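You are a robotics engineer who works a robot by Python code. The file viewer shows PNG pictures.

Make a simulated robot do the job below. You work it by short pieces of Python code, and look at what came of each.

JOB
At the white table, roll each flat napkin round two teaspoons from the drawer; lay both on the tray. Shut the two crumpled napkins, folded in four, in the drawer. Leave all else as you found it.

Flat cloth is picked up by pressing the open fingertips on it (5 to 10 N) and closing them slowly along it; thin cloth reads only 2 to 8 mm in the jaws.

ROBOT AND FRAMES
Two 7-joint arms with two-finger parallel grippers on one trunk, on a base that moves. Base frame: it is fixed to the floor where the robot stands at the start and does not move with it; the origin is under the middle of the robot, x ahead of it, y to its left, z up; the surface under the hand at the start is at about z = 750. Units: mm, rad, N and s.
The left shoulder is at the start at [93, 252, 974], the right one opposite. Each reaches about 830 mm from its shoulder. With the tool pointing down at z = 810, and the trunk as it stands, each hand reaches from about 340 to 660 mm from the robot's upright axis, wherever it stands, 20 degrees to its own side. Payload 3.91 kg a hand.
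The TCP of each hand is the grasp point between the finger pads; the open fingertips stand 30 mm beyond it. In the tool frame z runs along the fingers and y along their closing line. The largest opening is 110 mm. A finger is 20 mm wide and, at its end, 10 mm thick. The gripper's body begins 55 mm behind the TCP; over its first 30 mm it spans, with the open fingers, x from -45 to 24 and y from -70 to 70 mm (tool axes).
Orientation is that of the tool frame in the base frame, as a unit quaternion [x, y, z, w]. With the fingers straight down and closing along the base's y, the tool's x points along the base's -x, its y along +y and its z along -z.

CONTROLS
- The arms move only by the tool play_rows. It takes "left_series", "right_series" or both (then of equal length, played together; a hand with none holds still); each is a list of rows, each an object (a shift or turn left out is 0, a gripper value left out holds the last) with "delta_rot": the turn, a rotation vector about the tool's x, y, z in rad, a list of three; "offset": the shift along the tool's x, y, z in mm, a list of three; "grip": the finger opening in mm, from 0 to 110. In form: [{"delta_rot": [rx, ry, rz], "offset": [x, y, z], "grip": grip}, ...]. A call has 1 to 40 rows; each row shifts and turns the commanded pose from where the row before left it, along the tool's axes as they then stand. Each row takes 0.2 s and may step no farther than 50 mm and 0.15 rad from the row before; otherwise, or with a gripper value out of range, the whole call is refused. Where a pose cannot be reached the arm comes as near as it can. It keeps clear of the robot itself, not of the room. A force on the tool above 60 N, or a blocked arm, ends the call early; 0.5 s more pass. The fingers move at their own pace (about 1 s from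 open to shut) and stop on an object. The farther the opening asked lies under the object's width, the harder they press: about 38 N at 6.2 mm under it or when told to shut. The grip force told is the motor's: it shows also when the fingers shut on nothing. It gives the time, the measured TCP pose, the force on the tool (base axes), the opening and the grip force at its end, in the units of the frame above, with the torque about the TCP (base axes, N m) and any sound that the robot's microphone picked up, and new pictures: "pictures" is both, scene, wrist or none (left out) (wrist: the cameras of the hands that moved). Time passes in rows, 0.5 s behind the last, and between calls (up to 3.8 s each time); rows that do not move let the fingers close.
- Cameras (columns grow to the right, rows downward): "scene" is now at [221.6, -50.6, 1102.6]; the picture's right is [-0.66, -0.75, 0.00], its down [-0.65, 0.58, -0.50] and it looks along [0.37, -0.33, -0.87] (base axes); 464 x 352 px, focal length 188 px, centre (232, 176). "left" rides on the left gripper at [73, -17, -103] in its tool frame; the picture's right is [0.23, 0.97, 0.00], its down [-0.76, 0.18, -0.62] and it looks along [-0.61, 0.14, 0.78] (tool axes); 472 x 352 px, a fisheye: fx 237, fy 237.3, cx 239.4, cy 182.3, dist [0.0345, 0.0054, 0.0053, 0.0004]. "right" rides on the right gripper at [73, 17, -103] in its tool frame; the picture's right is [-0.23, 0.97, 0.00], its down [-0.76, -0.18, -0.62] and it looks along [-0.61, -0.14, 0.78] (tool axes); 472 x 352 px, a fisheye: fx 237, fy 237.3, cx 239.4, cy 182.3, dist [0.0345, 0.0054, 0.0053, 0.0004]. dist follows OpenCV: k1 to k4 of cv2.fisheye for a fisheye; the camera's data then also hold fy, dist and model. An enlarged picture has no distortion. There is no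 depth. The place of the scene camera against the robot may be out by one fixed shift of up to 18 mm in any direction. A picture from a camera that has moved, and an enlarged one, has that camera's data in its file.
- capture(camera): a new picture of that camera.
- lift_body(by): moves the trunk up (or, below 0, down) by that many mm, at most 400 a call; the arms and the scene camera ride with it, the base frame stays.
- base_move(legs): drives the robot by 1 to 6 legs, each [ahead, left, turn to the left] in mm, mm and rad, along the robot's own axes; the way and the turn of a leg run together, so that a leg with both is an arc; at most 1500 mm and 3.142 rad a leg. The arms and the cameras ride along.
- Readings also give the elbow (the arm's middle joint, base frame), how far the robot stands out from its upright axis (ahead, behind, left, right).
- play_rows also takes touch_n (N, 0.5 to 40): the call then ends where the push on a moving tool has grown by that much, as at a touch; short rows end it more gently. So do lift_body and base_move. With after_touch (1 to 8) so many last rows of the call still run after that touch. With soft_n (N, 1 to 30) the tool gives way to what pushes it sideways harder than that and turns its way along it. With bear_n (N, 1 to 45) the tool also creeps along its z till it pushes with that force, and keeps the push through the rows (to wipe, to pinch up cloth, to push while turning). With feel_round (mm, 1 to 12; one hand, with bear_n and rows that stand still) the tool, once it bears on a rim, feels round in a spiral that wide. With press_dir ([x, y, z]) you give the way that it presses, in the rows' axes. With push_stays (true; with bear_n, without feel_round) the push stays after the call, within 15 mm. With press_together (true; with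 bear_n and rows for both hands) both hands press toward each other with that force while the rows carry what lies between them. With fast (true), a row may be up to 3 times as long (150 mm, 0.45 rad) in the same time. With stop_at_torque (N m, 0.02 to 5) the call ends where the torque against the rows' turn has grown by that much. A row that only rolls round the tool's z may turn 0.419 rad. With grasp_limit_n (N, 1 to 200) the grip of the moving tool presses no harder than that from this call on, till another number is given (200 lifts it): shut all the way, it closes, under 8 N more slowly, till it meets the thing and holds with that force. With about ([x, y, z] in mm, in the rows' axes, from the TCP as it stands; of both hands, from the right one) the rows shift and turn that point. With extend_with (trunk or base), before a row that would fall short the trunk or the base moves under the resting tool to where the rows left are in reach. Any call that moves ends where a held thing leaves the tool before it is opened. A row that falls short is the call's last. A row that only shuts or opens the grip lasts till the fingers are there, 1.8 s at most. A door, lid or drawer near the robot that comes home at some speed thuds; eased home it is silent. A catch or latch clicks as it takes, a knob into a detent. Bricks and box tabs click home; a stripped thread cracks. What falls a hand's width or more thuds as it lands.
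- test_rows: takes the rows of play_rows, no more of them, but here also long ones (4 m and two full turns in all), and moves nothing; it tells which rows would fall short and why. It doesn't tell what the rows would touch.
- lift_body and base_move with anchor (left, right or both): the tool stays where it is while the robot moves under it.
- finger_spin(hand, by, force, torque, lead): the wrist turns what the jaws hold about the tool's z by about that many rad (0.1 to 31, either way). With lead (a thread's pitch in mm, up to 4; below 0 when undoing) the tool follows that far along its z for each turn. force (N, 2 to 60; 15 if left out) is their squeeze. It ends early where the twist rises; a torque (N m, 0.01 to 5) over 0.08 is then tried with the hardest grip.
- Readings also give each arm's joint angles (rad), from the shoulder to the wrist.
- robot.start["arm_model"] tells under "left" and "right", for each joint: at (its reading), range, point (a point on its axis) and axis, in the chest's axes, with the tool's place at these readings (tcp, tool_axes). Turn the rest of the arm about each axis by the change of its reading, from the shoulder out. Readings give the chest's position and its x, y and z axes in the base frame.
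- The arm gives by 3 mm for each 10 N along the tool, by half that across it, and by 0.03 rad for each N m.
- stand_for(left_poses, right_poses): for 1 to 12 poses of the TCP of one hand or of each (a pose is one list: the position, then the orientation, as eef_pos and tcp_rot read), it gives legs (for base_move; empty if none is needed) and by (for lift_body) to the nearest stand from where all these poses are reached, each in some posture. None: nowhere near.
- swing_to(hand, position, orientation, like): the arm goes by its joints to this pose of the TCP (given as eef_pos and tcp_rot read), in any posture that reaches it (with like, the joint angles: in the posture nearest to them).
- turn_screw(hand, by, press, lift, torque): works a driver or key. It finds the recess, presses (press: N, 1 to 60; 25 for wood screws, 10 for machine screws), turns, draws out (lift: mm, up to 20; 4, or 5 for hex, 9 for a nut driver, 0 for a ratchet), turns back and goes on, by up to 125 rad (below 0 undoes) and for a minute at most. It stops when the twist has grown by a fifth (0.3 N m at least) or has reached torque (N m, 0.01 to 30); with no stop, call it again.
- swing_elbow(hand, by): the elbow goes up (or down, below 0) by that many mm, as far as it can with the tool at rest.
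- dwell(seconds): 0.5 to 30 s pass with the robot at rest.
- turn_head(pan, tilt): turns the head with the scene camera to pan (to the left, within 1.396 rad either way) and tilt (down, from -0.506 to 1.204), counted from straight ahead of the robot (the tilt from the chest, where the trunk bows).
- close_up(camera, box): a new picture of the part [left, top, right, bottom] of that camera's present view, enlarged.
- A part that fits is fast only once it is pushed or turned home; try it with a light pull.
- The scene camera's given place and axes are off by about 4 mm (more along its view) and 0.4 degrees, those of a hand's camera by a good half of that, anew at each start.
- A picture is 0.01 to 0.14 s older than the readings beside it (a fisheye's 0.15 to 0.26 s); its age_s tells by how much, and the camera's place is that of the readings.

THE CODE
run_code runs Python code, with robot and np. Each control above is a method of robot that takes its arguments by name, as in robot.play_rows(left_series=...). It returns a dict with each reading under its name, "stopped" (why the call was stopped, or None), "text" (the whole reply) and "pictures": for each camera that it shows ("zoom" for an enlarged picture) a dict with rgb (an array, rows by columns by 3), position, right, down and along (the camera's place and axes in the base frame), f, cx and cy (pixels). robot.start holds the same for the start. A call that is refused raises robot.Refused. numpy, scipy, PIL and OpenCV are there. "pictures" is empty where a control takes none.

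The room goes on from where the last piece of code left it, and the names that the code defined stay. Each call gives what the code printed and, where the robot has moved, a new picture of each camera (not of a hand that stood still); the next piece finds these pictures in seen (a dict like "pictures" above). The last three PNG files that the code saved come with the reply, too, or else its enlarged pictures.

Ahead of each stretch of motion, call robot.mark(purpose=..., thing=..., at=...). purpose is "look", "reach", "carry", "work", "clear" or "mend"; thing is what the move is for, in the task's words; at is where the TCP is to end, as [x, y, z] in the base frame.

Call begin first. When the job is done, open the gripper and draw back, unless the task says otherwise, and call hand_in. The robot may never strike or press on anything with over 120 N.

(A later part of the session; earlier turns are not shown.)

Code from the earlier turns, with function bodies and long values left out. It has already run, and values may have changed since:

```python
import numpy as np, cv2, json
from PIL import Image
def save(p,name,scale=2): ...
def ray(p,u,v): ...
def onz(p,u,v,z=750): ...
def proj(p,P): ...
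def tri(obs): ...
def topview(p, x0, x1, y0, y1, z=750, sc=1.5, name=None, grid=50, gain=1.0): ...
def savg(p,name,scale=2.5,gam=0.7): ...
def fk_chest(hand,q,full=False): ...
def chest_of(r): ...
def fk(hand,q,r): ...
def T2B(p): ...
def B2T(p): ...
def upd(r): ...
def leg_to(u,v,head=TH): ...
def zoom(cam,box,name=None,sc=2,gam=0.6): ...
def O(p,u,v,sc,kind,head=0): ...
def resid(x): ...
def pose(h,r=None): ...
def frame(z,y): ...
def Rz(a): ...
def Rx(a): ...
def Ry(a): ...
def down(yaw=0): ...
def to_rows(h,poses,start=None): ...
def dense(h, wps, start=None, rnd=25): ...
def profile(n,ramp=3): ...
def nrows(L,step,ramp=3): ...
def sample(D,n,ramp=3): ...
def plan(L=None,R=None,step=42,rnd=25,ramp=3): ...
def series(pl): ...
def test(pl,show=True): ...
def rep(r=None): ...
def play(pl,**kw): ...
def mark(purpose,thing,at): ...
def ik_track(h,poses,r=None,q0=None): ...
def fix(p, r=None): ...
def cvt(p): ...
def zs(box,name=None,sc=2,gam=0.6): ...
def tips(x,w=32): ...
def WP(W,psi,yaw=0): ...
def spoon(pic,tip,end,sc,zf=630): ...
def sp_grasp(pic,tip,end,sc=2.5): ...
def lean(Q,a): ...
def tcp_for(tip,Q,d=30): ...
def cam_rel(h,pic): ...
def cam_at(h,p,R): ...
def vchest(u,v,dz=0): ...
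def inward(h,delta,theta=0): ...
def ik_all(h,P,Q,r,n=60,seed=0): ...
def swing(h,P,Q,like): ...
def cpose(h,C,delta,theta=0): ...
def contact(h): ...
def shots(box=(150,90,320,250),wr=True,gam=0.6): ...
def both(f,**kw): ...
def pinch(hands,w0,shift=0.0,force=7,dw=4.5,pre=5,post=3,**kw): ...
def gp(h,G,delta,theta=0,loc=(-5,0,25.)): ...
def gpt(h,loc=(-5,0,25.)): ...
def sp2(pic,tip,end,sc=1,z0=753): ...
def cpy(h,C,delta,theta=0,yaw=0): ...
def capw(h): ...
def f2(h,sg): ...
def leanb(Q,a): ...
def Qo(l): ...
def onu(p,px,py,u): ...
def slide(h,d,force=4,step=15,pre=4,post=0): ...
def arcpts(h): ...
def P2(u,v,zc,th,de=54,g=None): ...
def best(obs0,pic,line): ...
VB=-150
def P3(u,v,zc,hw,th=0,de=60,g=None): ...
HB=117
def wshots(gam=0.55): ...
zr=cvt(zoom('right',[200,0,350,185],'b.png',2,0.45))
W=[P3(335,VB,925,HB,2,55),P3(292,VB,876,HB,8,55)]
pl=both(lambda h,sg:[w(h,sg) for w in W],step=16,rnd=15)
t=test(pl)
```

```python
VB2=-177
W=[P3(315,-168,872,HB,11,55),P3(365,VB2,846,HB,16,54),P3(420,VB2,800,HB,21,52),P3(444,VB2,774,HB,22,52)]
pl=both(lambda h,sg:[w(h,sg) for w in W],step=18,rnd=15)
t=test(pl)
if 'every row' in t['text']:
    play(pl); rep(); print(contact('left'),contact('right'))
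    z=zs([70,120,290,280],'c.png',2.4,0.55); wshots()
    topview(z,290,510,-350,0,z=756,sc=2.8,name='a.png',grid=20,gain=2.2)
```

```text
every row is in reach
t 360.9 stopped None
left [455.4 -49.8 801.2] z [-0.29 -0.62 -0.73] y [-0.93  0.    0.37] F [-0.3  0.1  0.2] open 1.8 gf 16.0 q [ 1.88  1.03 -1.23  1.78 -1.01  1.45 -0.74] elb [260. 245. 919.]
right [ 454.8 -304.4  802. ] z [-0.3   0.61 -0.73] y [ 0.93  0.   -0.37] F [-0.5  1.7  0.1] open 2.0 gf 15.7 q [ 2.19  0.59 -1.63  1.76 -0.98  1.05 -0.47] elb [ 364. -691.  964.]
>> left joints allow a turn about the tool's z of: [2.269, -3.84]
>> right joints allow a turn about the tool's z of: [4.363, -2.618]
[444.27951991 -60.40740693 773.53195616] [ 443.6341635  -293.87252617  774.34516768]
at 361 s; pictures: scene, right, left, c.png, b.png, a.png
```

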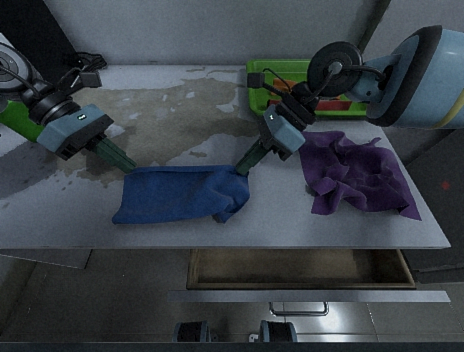

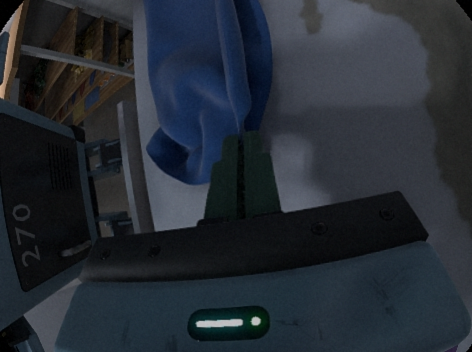

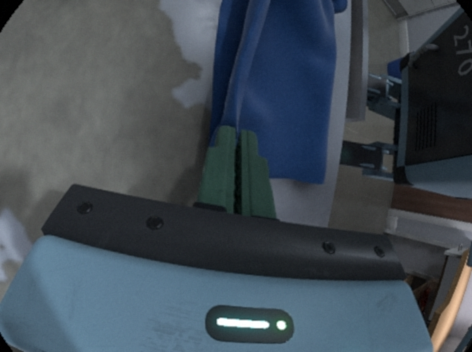

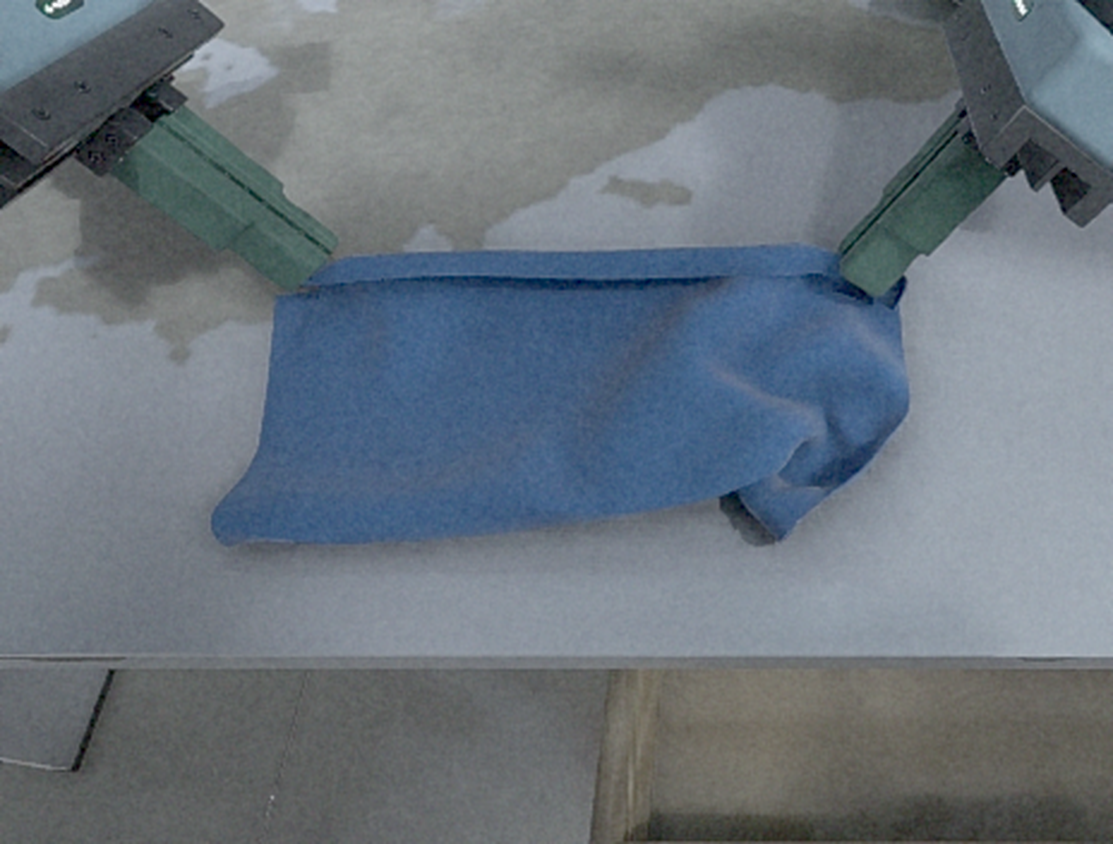

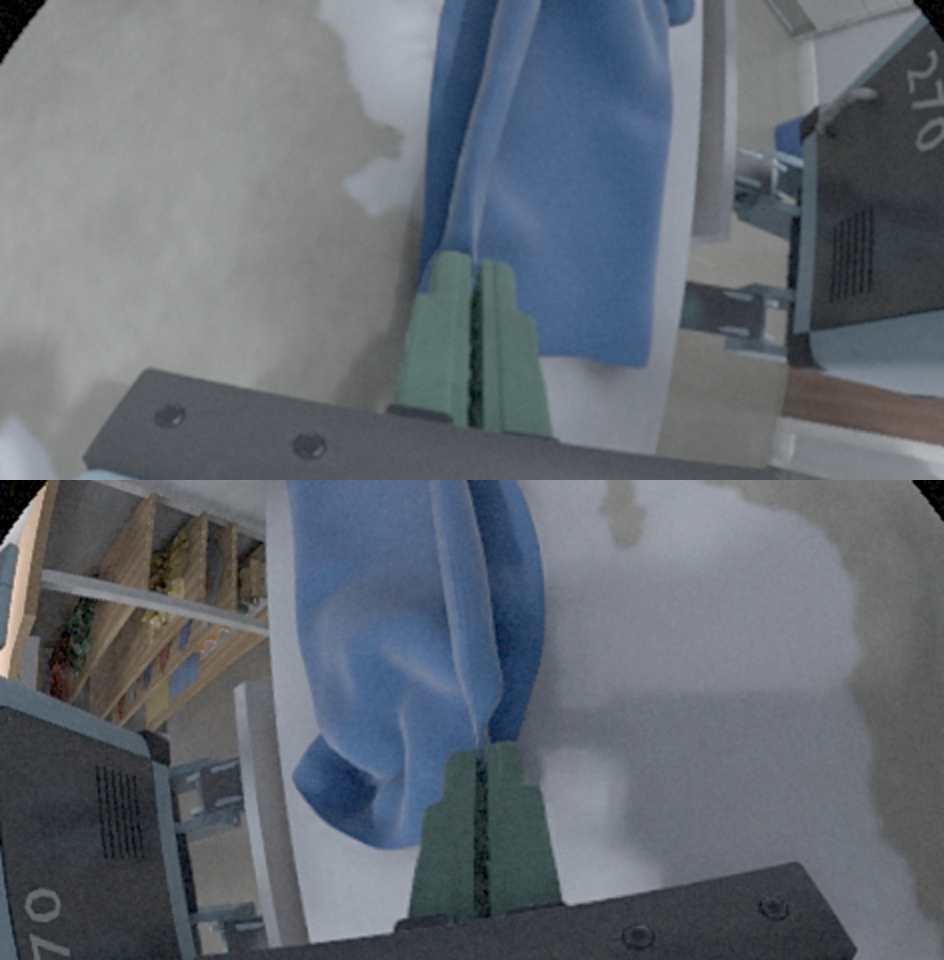

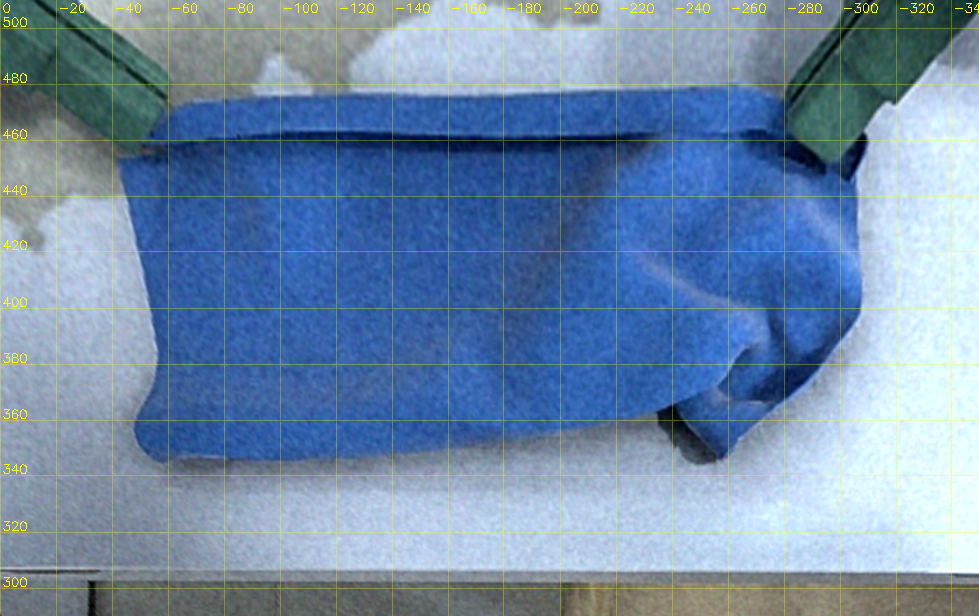

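```python
VB=-165
mark('mend','blue napkin',P3(335,VB,785,HB,0,55)('right',-1)[0])
W=[P3(460,-172,840,HB,14,54),P3(560,VB,965,HB,0,55),P3(635,VB,1018,HB,-10,55)]
pl=both(lambda h,sg:[w(h,sg) for w in W],step=30,rnd=30)
W2=[P3(615,VB,992,HB,-10,55),P3(540,VB,915,HB,-10,55),P3(440,VB,825,HB,-10,55),P3(345,VB,783,HB,-5,55)]
t=test(both(lambda h,sg:[w(h,sg) for w in W+W2],step=45,rnd=10))
if 'every row' in t['text']:
    play(pl)
    play(both(lambda h,sg:[w(h,sg) for w in W2],step=26,rnd=30)); rep()
    z=zs([70,90,290,280],'c.png',2.4,0.55); wshots()
    topview(z,300,660,-350,0,z=756,sc=2.6,name='a.png',grid=20,gain=2.2)
```

```text
every row is in reach
t 368.1 stopped None
left [343.2 -39.1 812.4] z [ 0.07 -0.57 -0.82] y [-1.    0.   -0.09] F [ 0.2 -0.4  0.4] open 1.8 gf 15.6 q [ 1.85  1.48 -1.22  2.45 -1.29  1.05 -0.72] elb [130. 303. 964.]
right [ 341.3 -290.7  812.3] z [ 0.08  0.57 -0.82] y [ 1.   -0.01  0.09] F [-0.4  1.3 -0.2] open 2.0 gf 15.6 q [ 2.41  0.63 -1.79  2.41 -1.79  0.81  0.28] elb [ 353. -702. 1024.]
>> left joints allow a turn about the tool's z of: [2.269, -3.665]
>> right joints allow a turn about the tool's z of: [2.793, -3.491]
at 368 s; pictures: scene, right, left, c.png, b.png, a.png
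```

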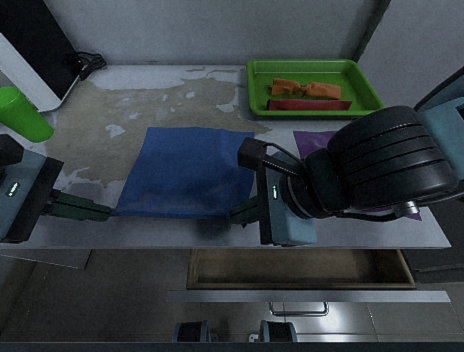

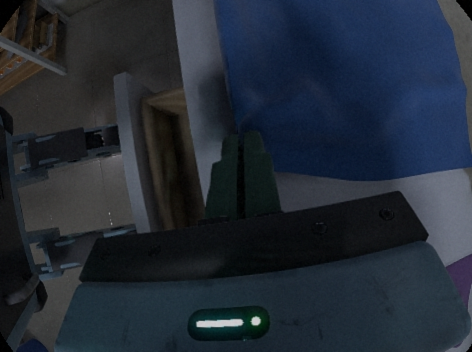

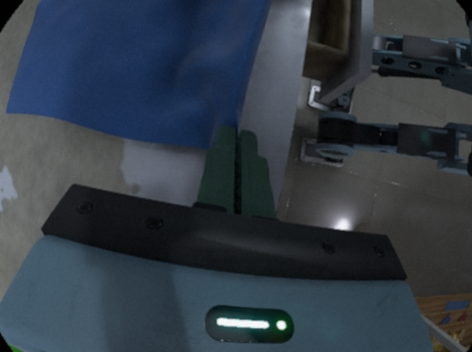

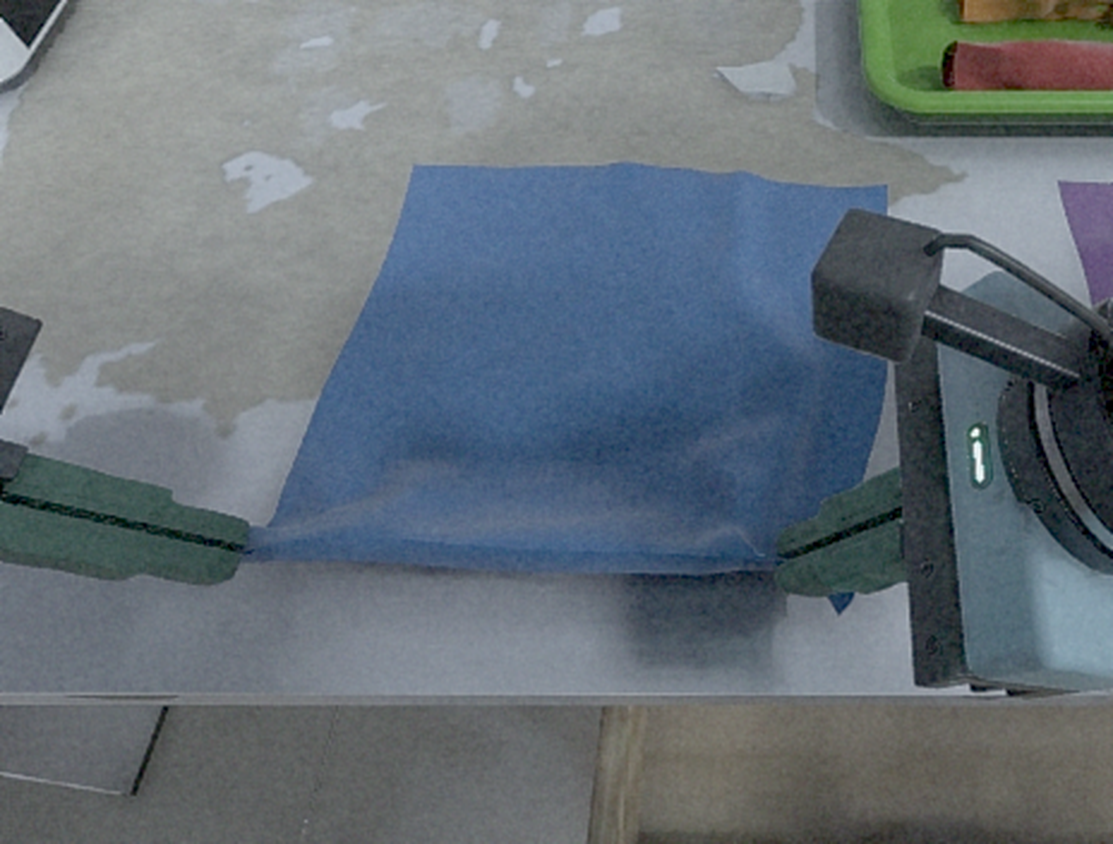

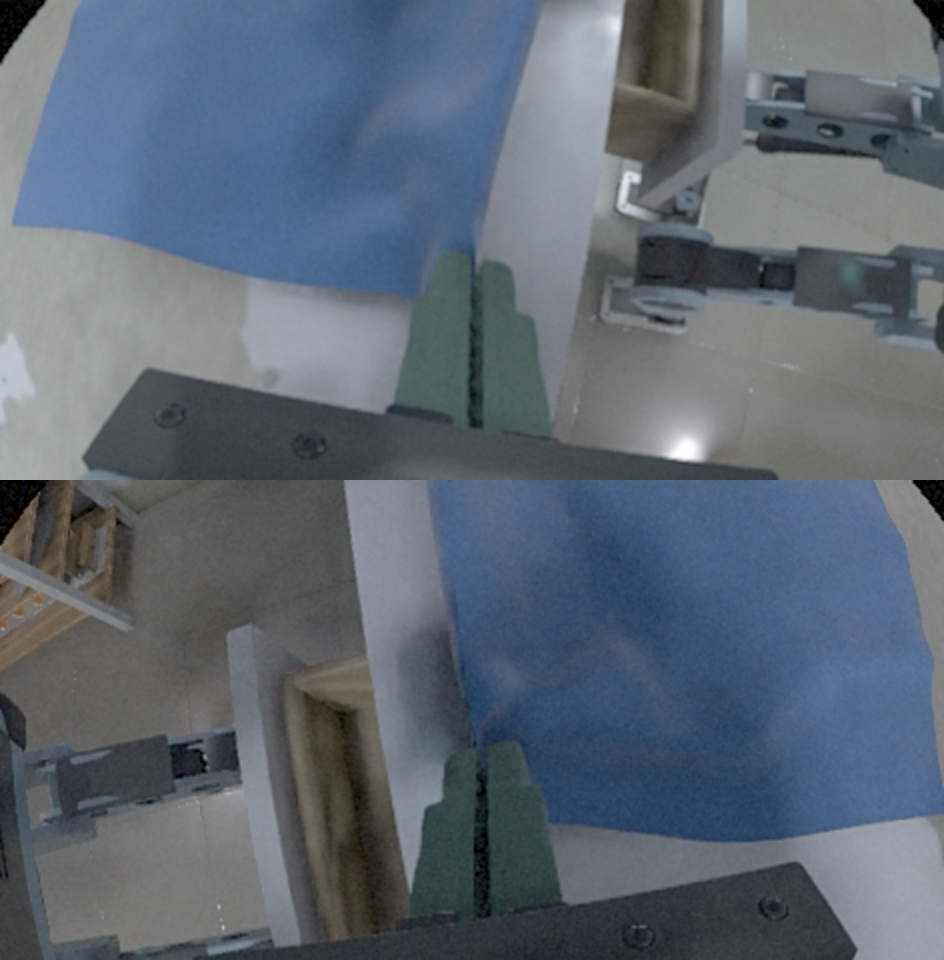

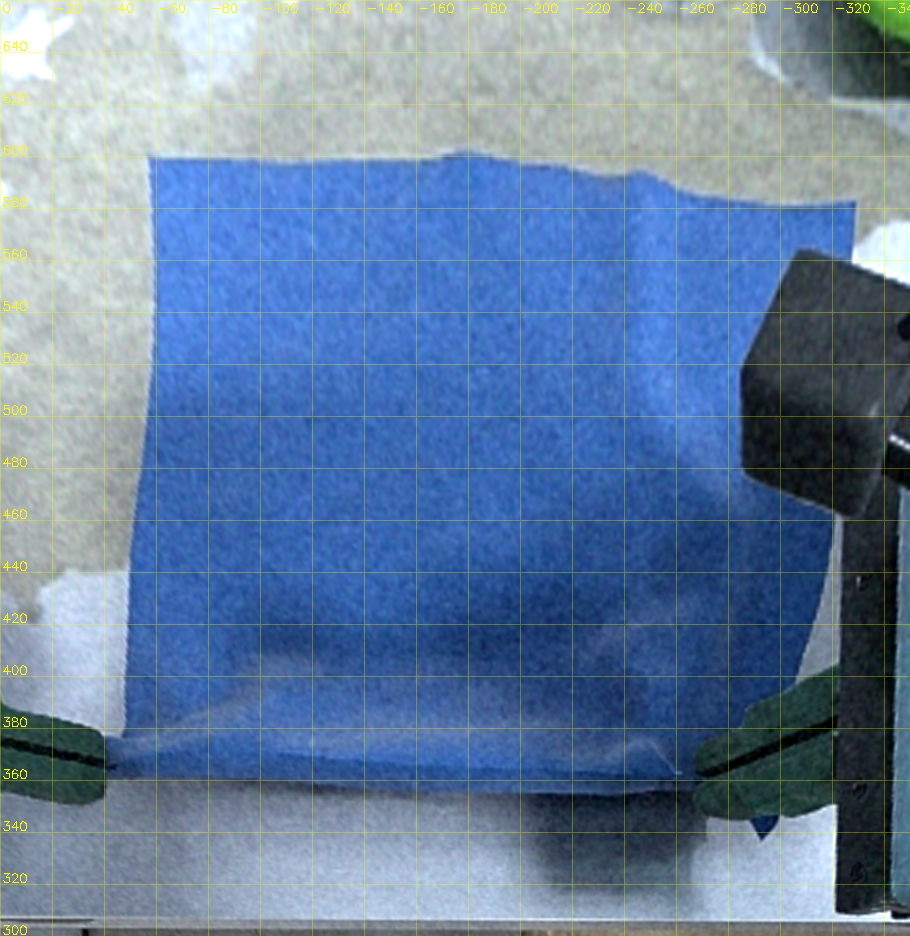

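```python
mark('work','blue napkin',P3(450,VB,770,HB,20,52)('right',-1)[0])
W=[P3(312,VB,810,HB,2,55),P3(294,VB,850,HB,8,55),P3(296,VB,876,HB,9,55)]
pl=both(lambda h,sg:[w(h,sg) for w in W],step=18,rnd=20)
t=test(pl)
if 'every row' in t['text']:
    play(pl); rep()
    z=zs([70,110,290,270],'c.png',2.4,0.55); wshots()
    wl=capw('left'); wr=capw('right')
    a=topview(wl,320,540,-350,0,z=754,sc=2.4,grid=20,gain=1.8); b=topview(wr,320,540,-350,0,z=754,sc=2.4,grid=20,gain=2.2)
    Image.fromarray(np.vstack([a,b])).save('a.png')
```

```text
every row is in reach
t 370.1 stopped None
left [300.5 -38.8 906. ] z [-0.12 -0.58 -0.81] y [-0.99 -0.    0.15] F [ 0.2  0.3 -0.1] open 1.8 gf 15.9 q [ 2.03  1.46 -1.02  2.42 -0.87  1.37 -0.51] elb [138. 303. 976.]
right [ 301.7 -291.4  906.6] z [-0.13  0.57 -0.81] y [ 0.99  0.   -0.16] F [-0.2  1.3 -0.3] open 2.0 gf 15.7 q [ 2.54  0.65 -1.56  2.37 -1.18  0.91  0.16] elb [ 339. -709. 1063.]
>> left joints allow a turn about the tool's z of: [2.443, -3.491]
>> right joints allow a turn about the tool's z of: [3.142, -1.396]
at 370 s; pictures: scene, right, left, c.png, b.png, a.png
```

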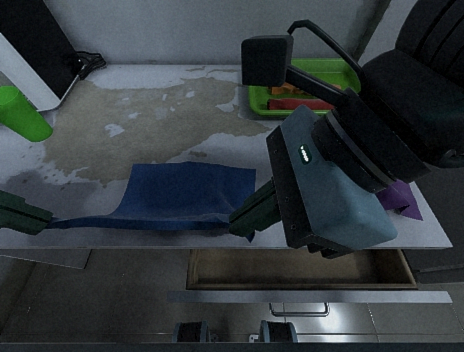

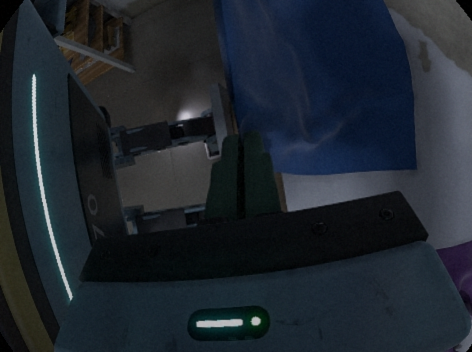

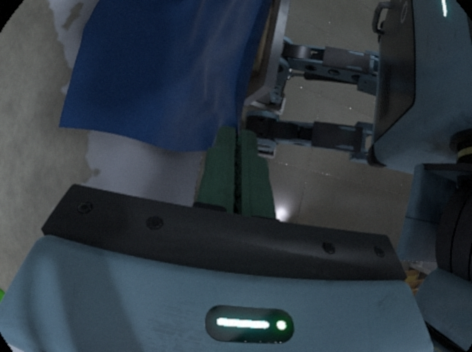

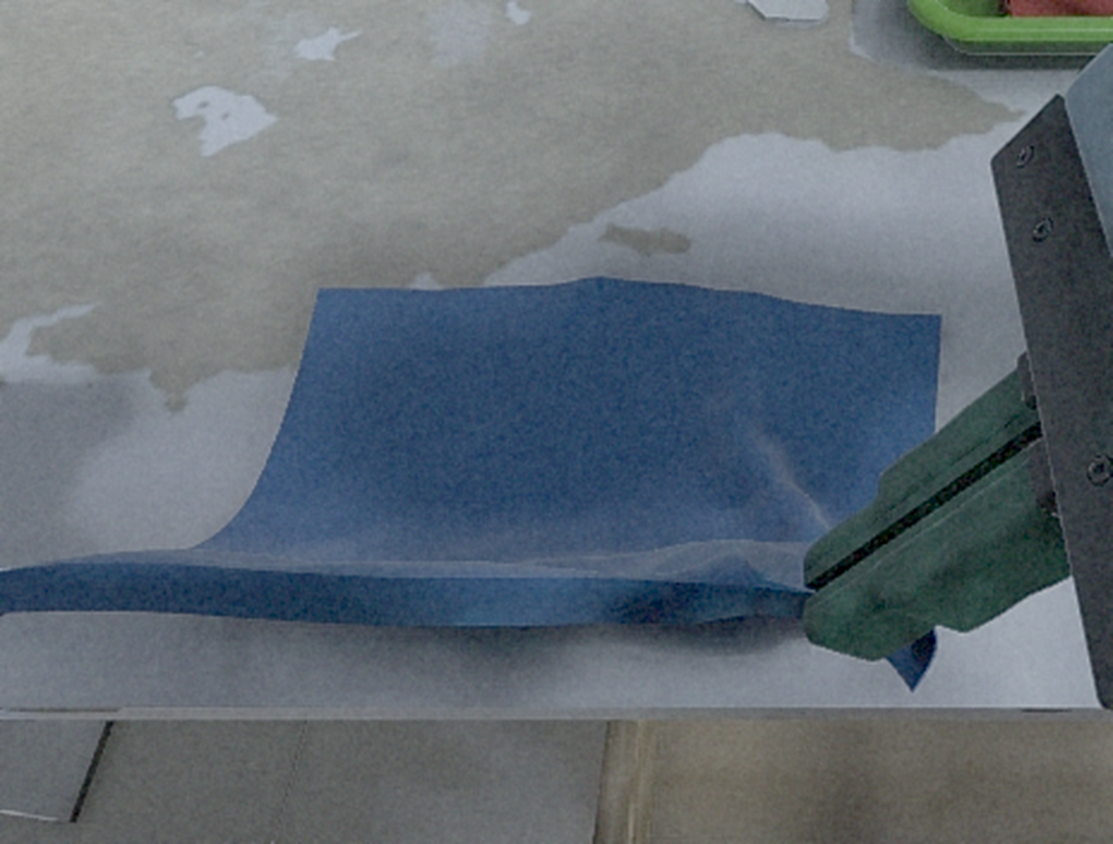

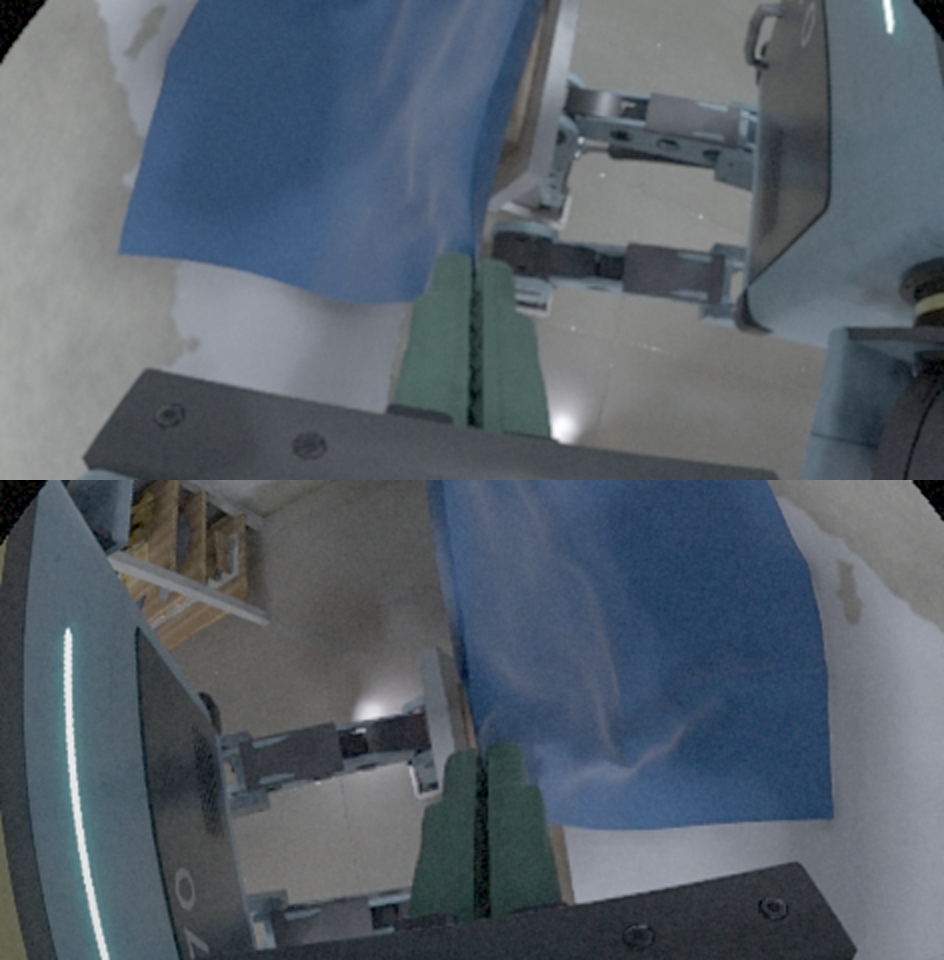

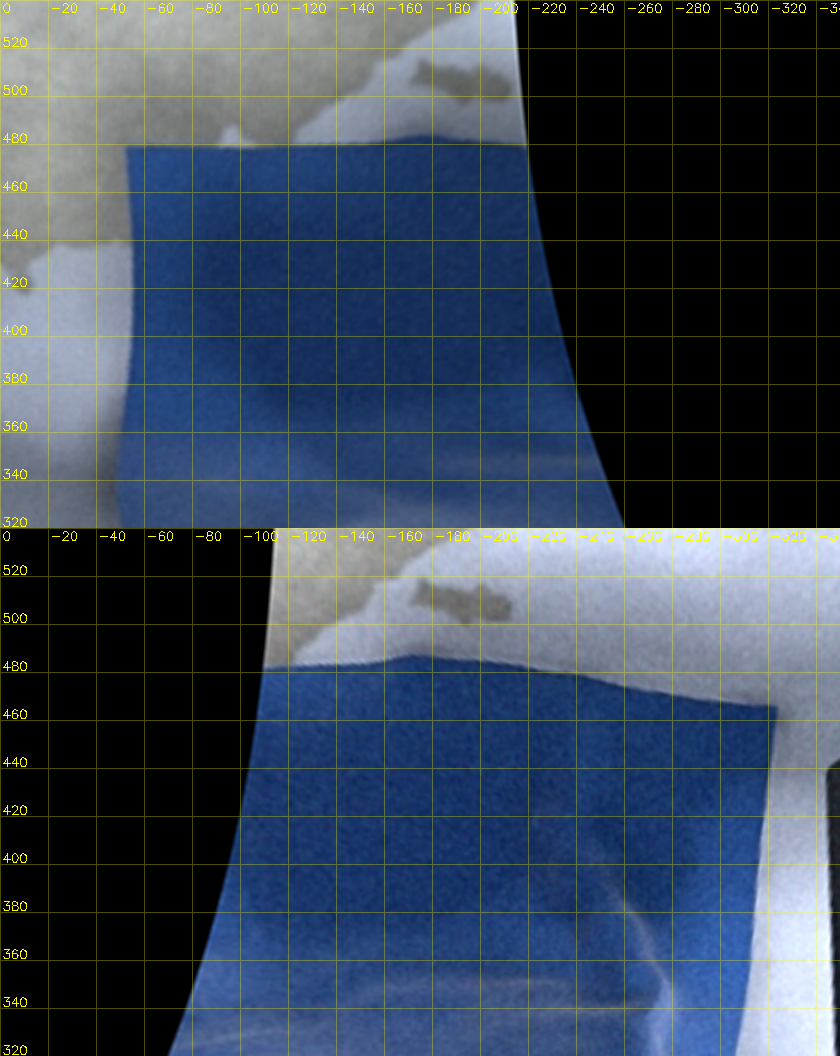

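```python
TG={'left':np.array([465.,-66]),'right':np.array([454.,-299.5])}
S0={h:contact(h) for h in ('left','right')}
def foldpts(h):
    out=[]
    for f,zc,th,de in ((0.14,872,11,55),(0.45,846,16,54),(0.84,798,20,52),(1.0,768,16,52)):
        p=S0[h][:2]*(1-f)+TG[h]*f; p[1]=S0[h][1]+(TG[h][1]-S0[h][1])*min(1,f*1.3)
        out.append((*cpose(h,(p[0],p[1],zc),de,th),None))
    return out
pl=both(lambda h,sg:foldpts(h),step=18,rnd=15)
t=test(pl)
if 'every row' in t['text']:
    play(pl); rep(); print(contact('left'),contact('right'))
    z=zs([70,120,290,280],'c.png',2.4,0.55); wshots()
    topview(z,290,510,-360,-10,z=756,sc=2.8,name='a.png',grid=20,gain=2.2)
```

```text
every row is in reach
t 373.5 stopped None
left [473.  -55.8 796.3] z [-0.22 -0.61 -0.76] y [-0.96  0.    0.28] F [-0.1  0.6  0.4] open 1.8 gf 15.5 q [ 1.87  1.01 -1.21  1.77 -1.08  1.4  -0.78] elb [266. 240. 916.]
right [ 462.5 -309.3  796.2] z [-0.22  0.61 -0.76] y [ 0.96 -0.01 -0.28] F [-0.3  1.2  0.1] open 2.0 gf 15.5 q [ 2.18  0.62 -1.63  1.8  -1.08  1.   -0.47] elb [ 359. -698.  963.]
>> left joints allow a turn about the tool's z of: [2.269, -4.189]
>> right joints allow a turn about the tool's z of: [4.363, -2.618]
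[464.61176914 -66.40782463 767.69324624] [ 454.30824043 -298.75827688  767.53276174]
at 374 s; pictures: scene, right, left, c.png, b.png, a.png
```

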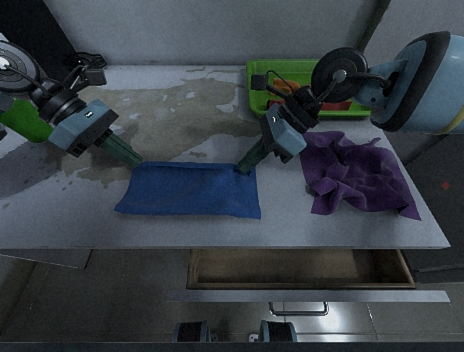

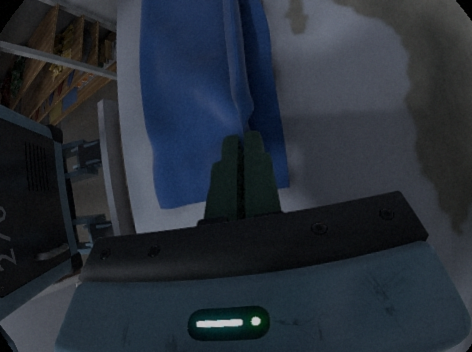

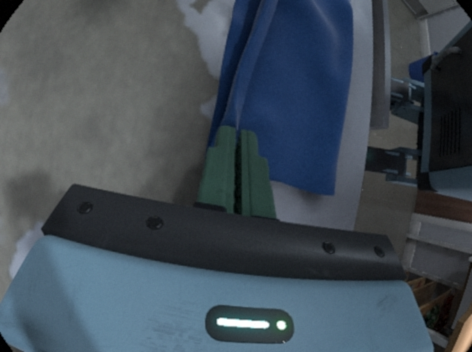

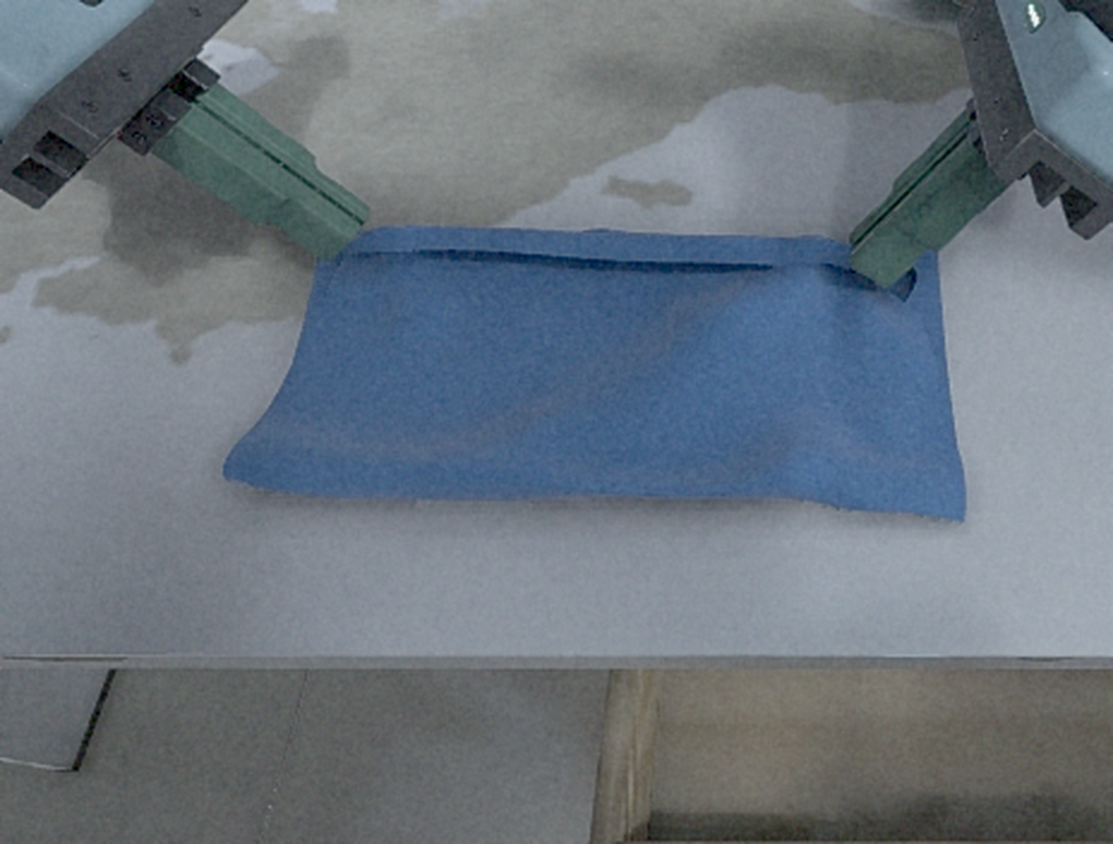

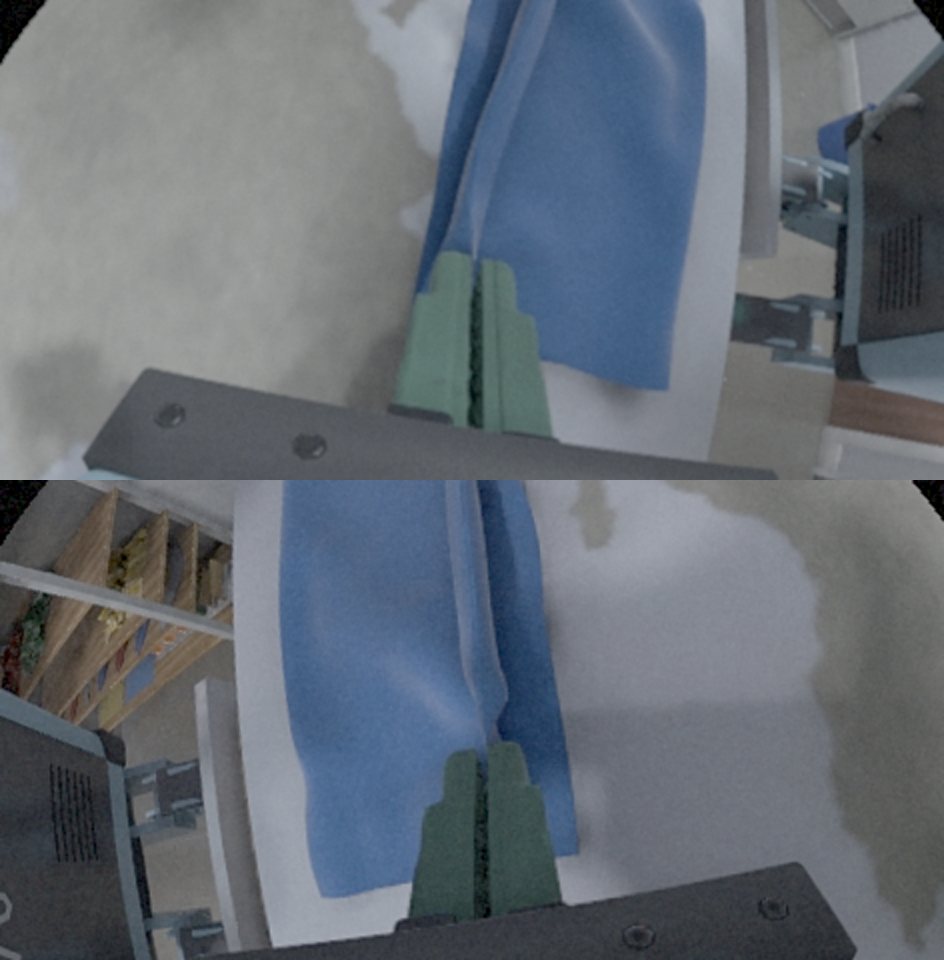

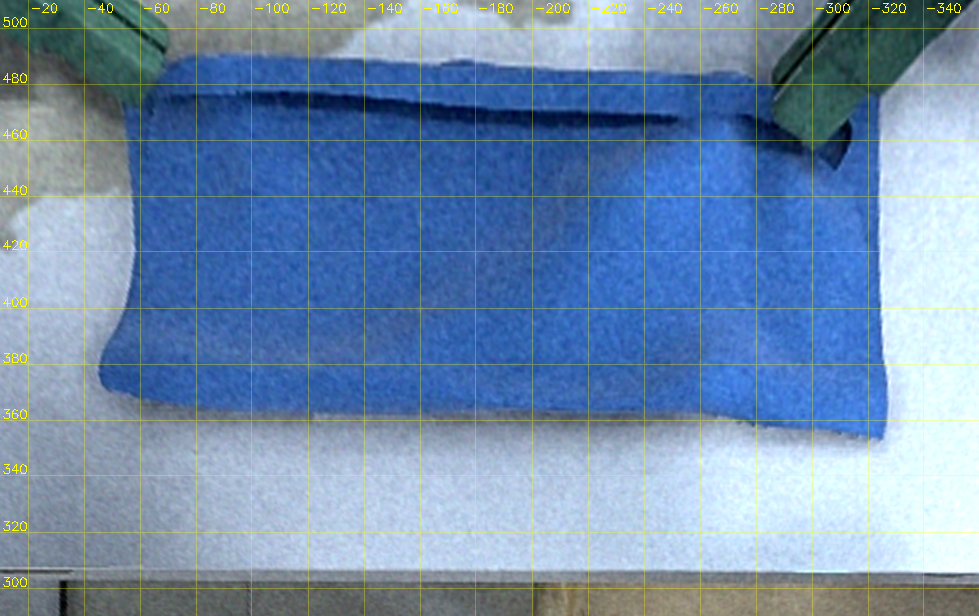

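```python
TG={'left':np.array([465.,-65]),'right':np.array([459.,-300.])}
play(both(lambda h,sg:[(*cpose(h,(TG[h][0],TG[h][1],761.5),52,4),None)],step=20,ramp=1))
mark('clear','blue napkin',cpose('right',(490,-304,790),52,0)[0])
upd(robot.play_rows(left_series=[{'grip':16.0}],right_series=[{'grip':16.0}]))
pl=both(lambda h,sg:[(*cpose(h,(TG[h][0]+5,TG[h][1],759),52,0),16),(*cpose(h,(TG[h][0]+30,TG[h][1],758.5),52,0),16),(*cpose(h,(TG[h][0]+34,TG[h][1]+sg*3,790),52,0),16)],step=10,rnd=5,ramp=2)
play(pl); rep()
z=zs([70,120,290,280],'c.png',2.4,0.55); wshots()
topview(z,290,510,-360,-10,z=756,sc=2.8,name='a.png',grid=20,gain=2.2);
```

```text
t 378.2 stopped None
left [499.3 -51.1 820.1] z [-0.   -0.62 -0.79] y [-1.  0. -0.] F [-0.   0.6  0.2] open 15.8 gf 0.0 q [ 1.87  1.05 -1.14  1.84 -1.21  1.29 -0.86] elb [255. 250. 923.]
right [ 493.  -313.1  819.2] z [-0.    0.61 -0.79] y [ 1.  0. -0.] F [-0.1  0.1  0. ] open 16.0 gf 0.0 q [ 2.25  0.64 -1.63  1.85 -1.27  0.92 -0.48] elb [ 355. -705.  983.]
>> left joints allow a turn about the tool's z of: [2.094, -4.014]
>> right joints allow a turn about the tool's z of: [4.363, -2.443]
at 378 s; pictures: scene, right, left, c.png, b.png, a.png
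```

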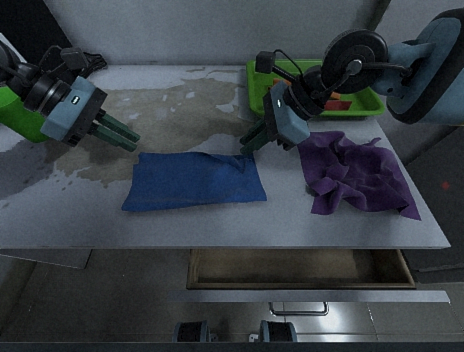

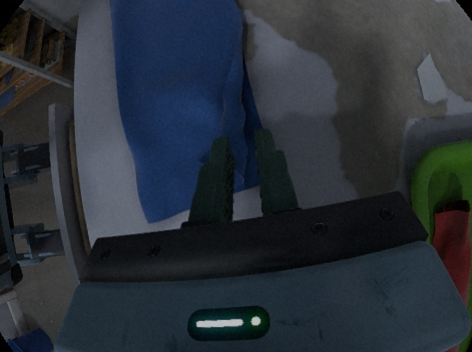

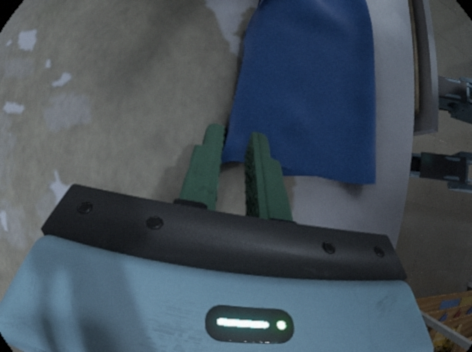

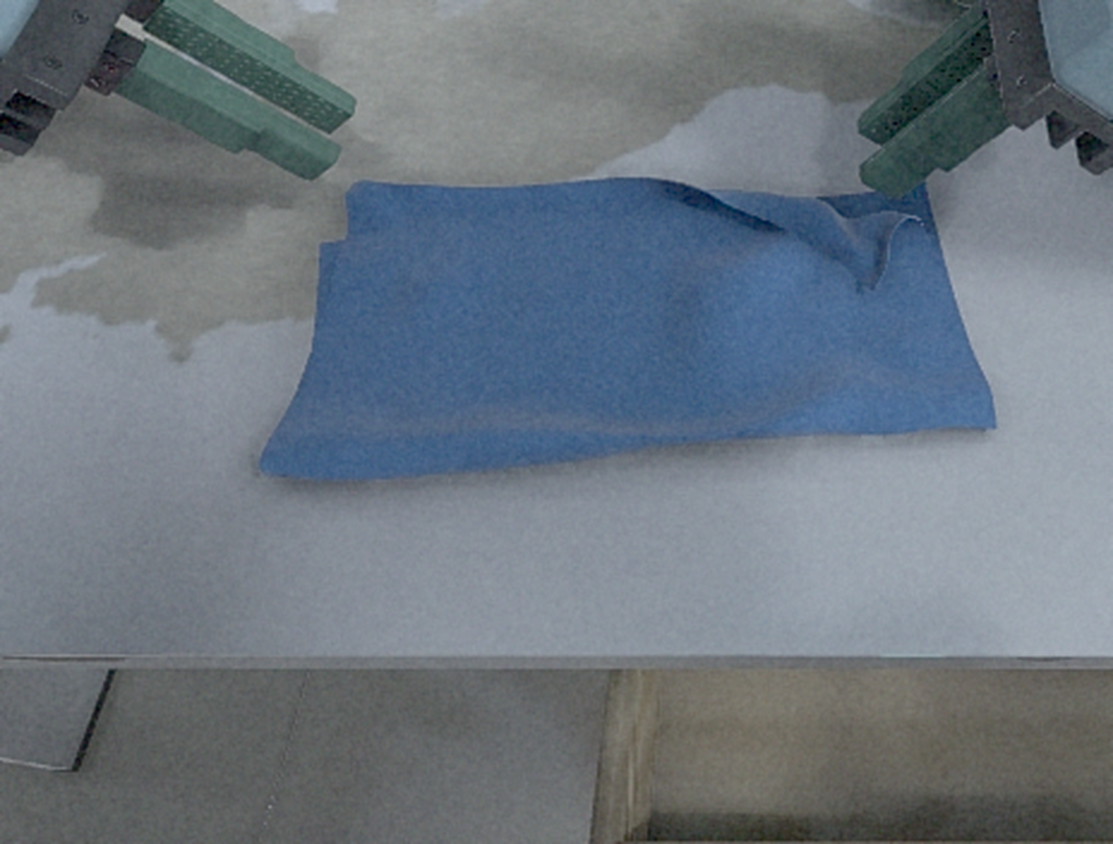

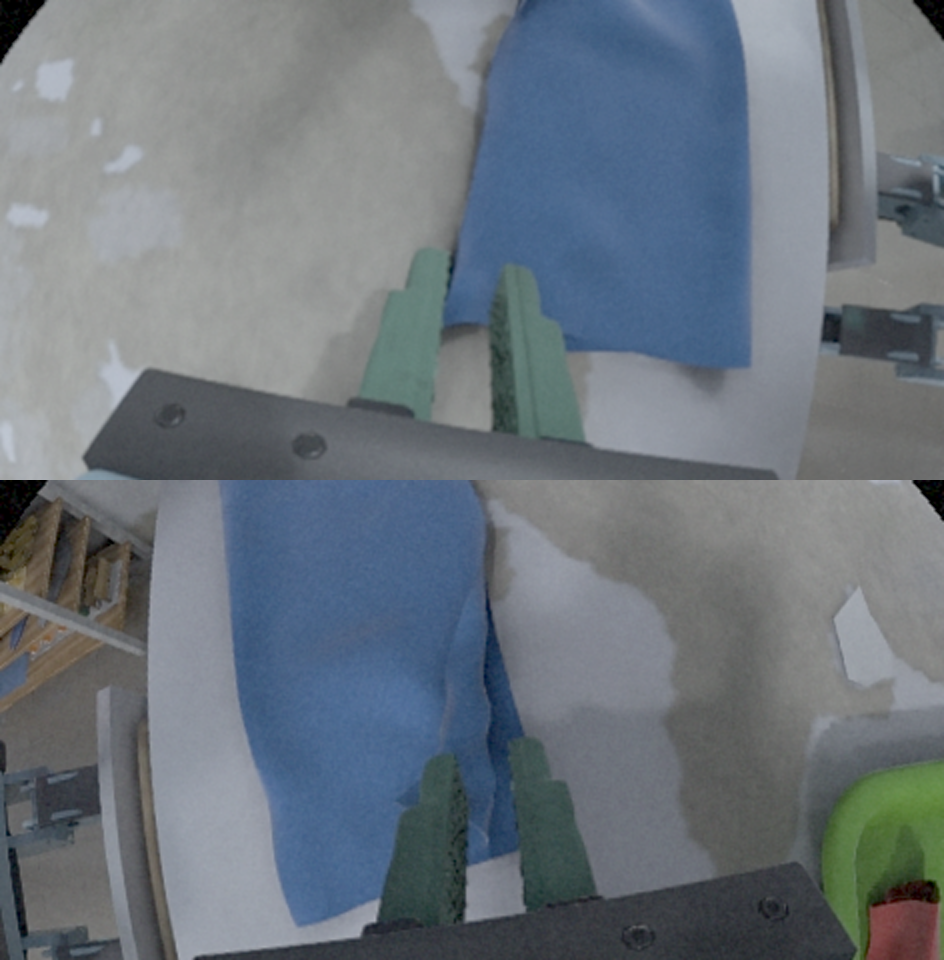

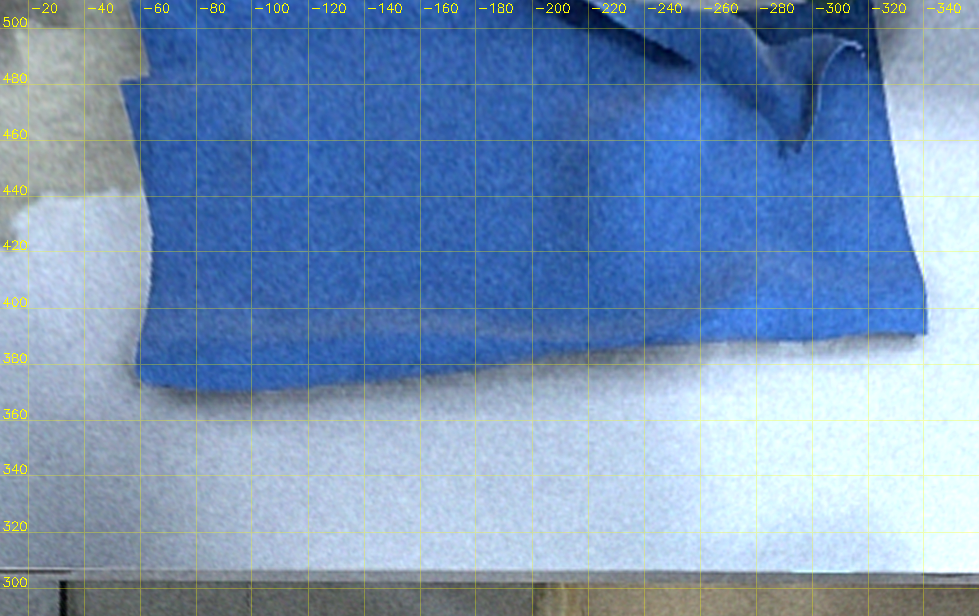

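```python
topview(z,350,550,-360,-10,z=756,sc=2.8,name='a.png',grid=20,gain=2.2)
z6=zs([205,140,270,190],'c.png',2.2,0.5)
zr=cvt(zoom('right',[170,30,300,210],'b.png',2,0.45))
```

```text
at 378 s; pictures: a.png, c.png, b.png
```

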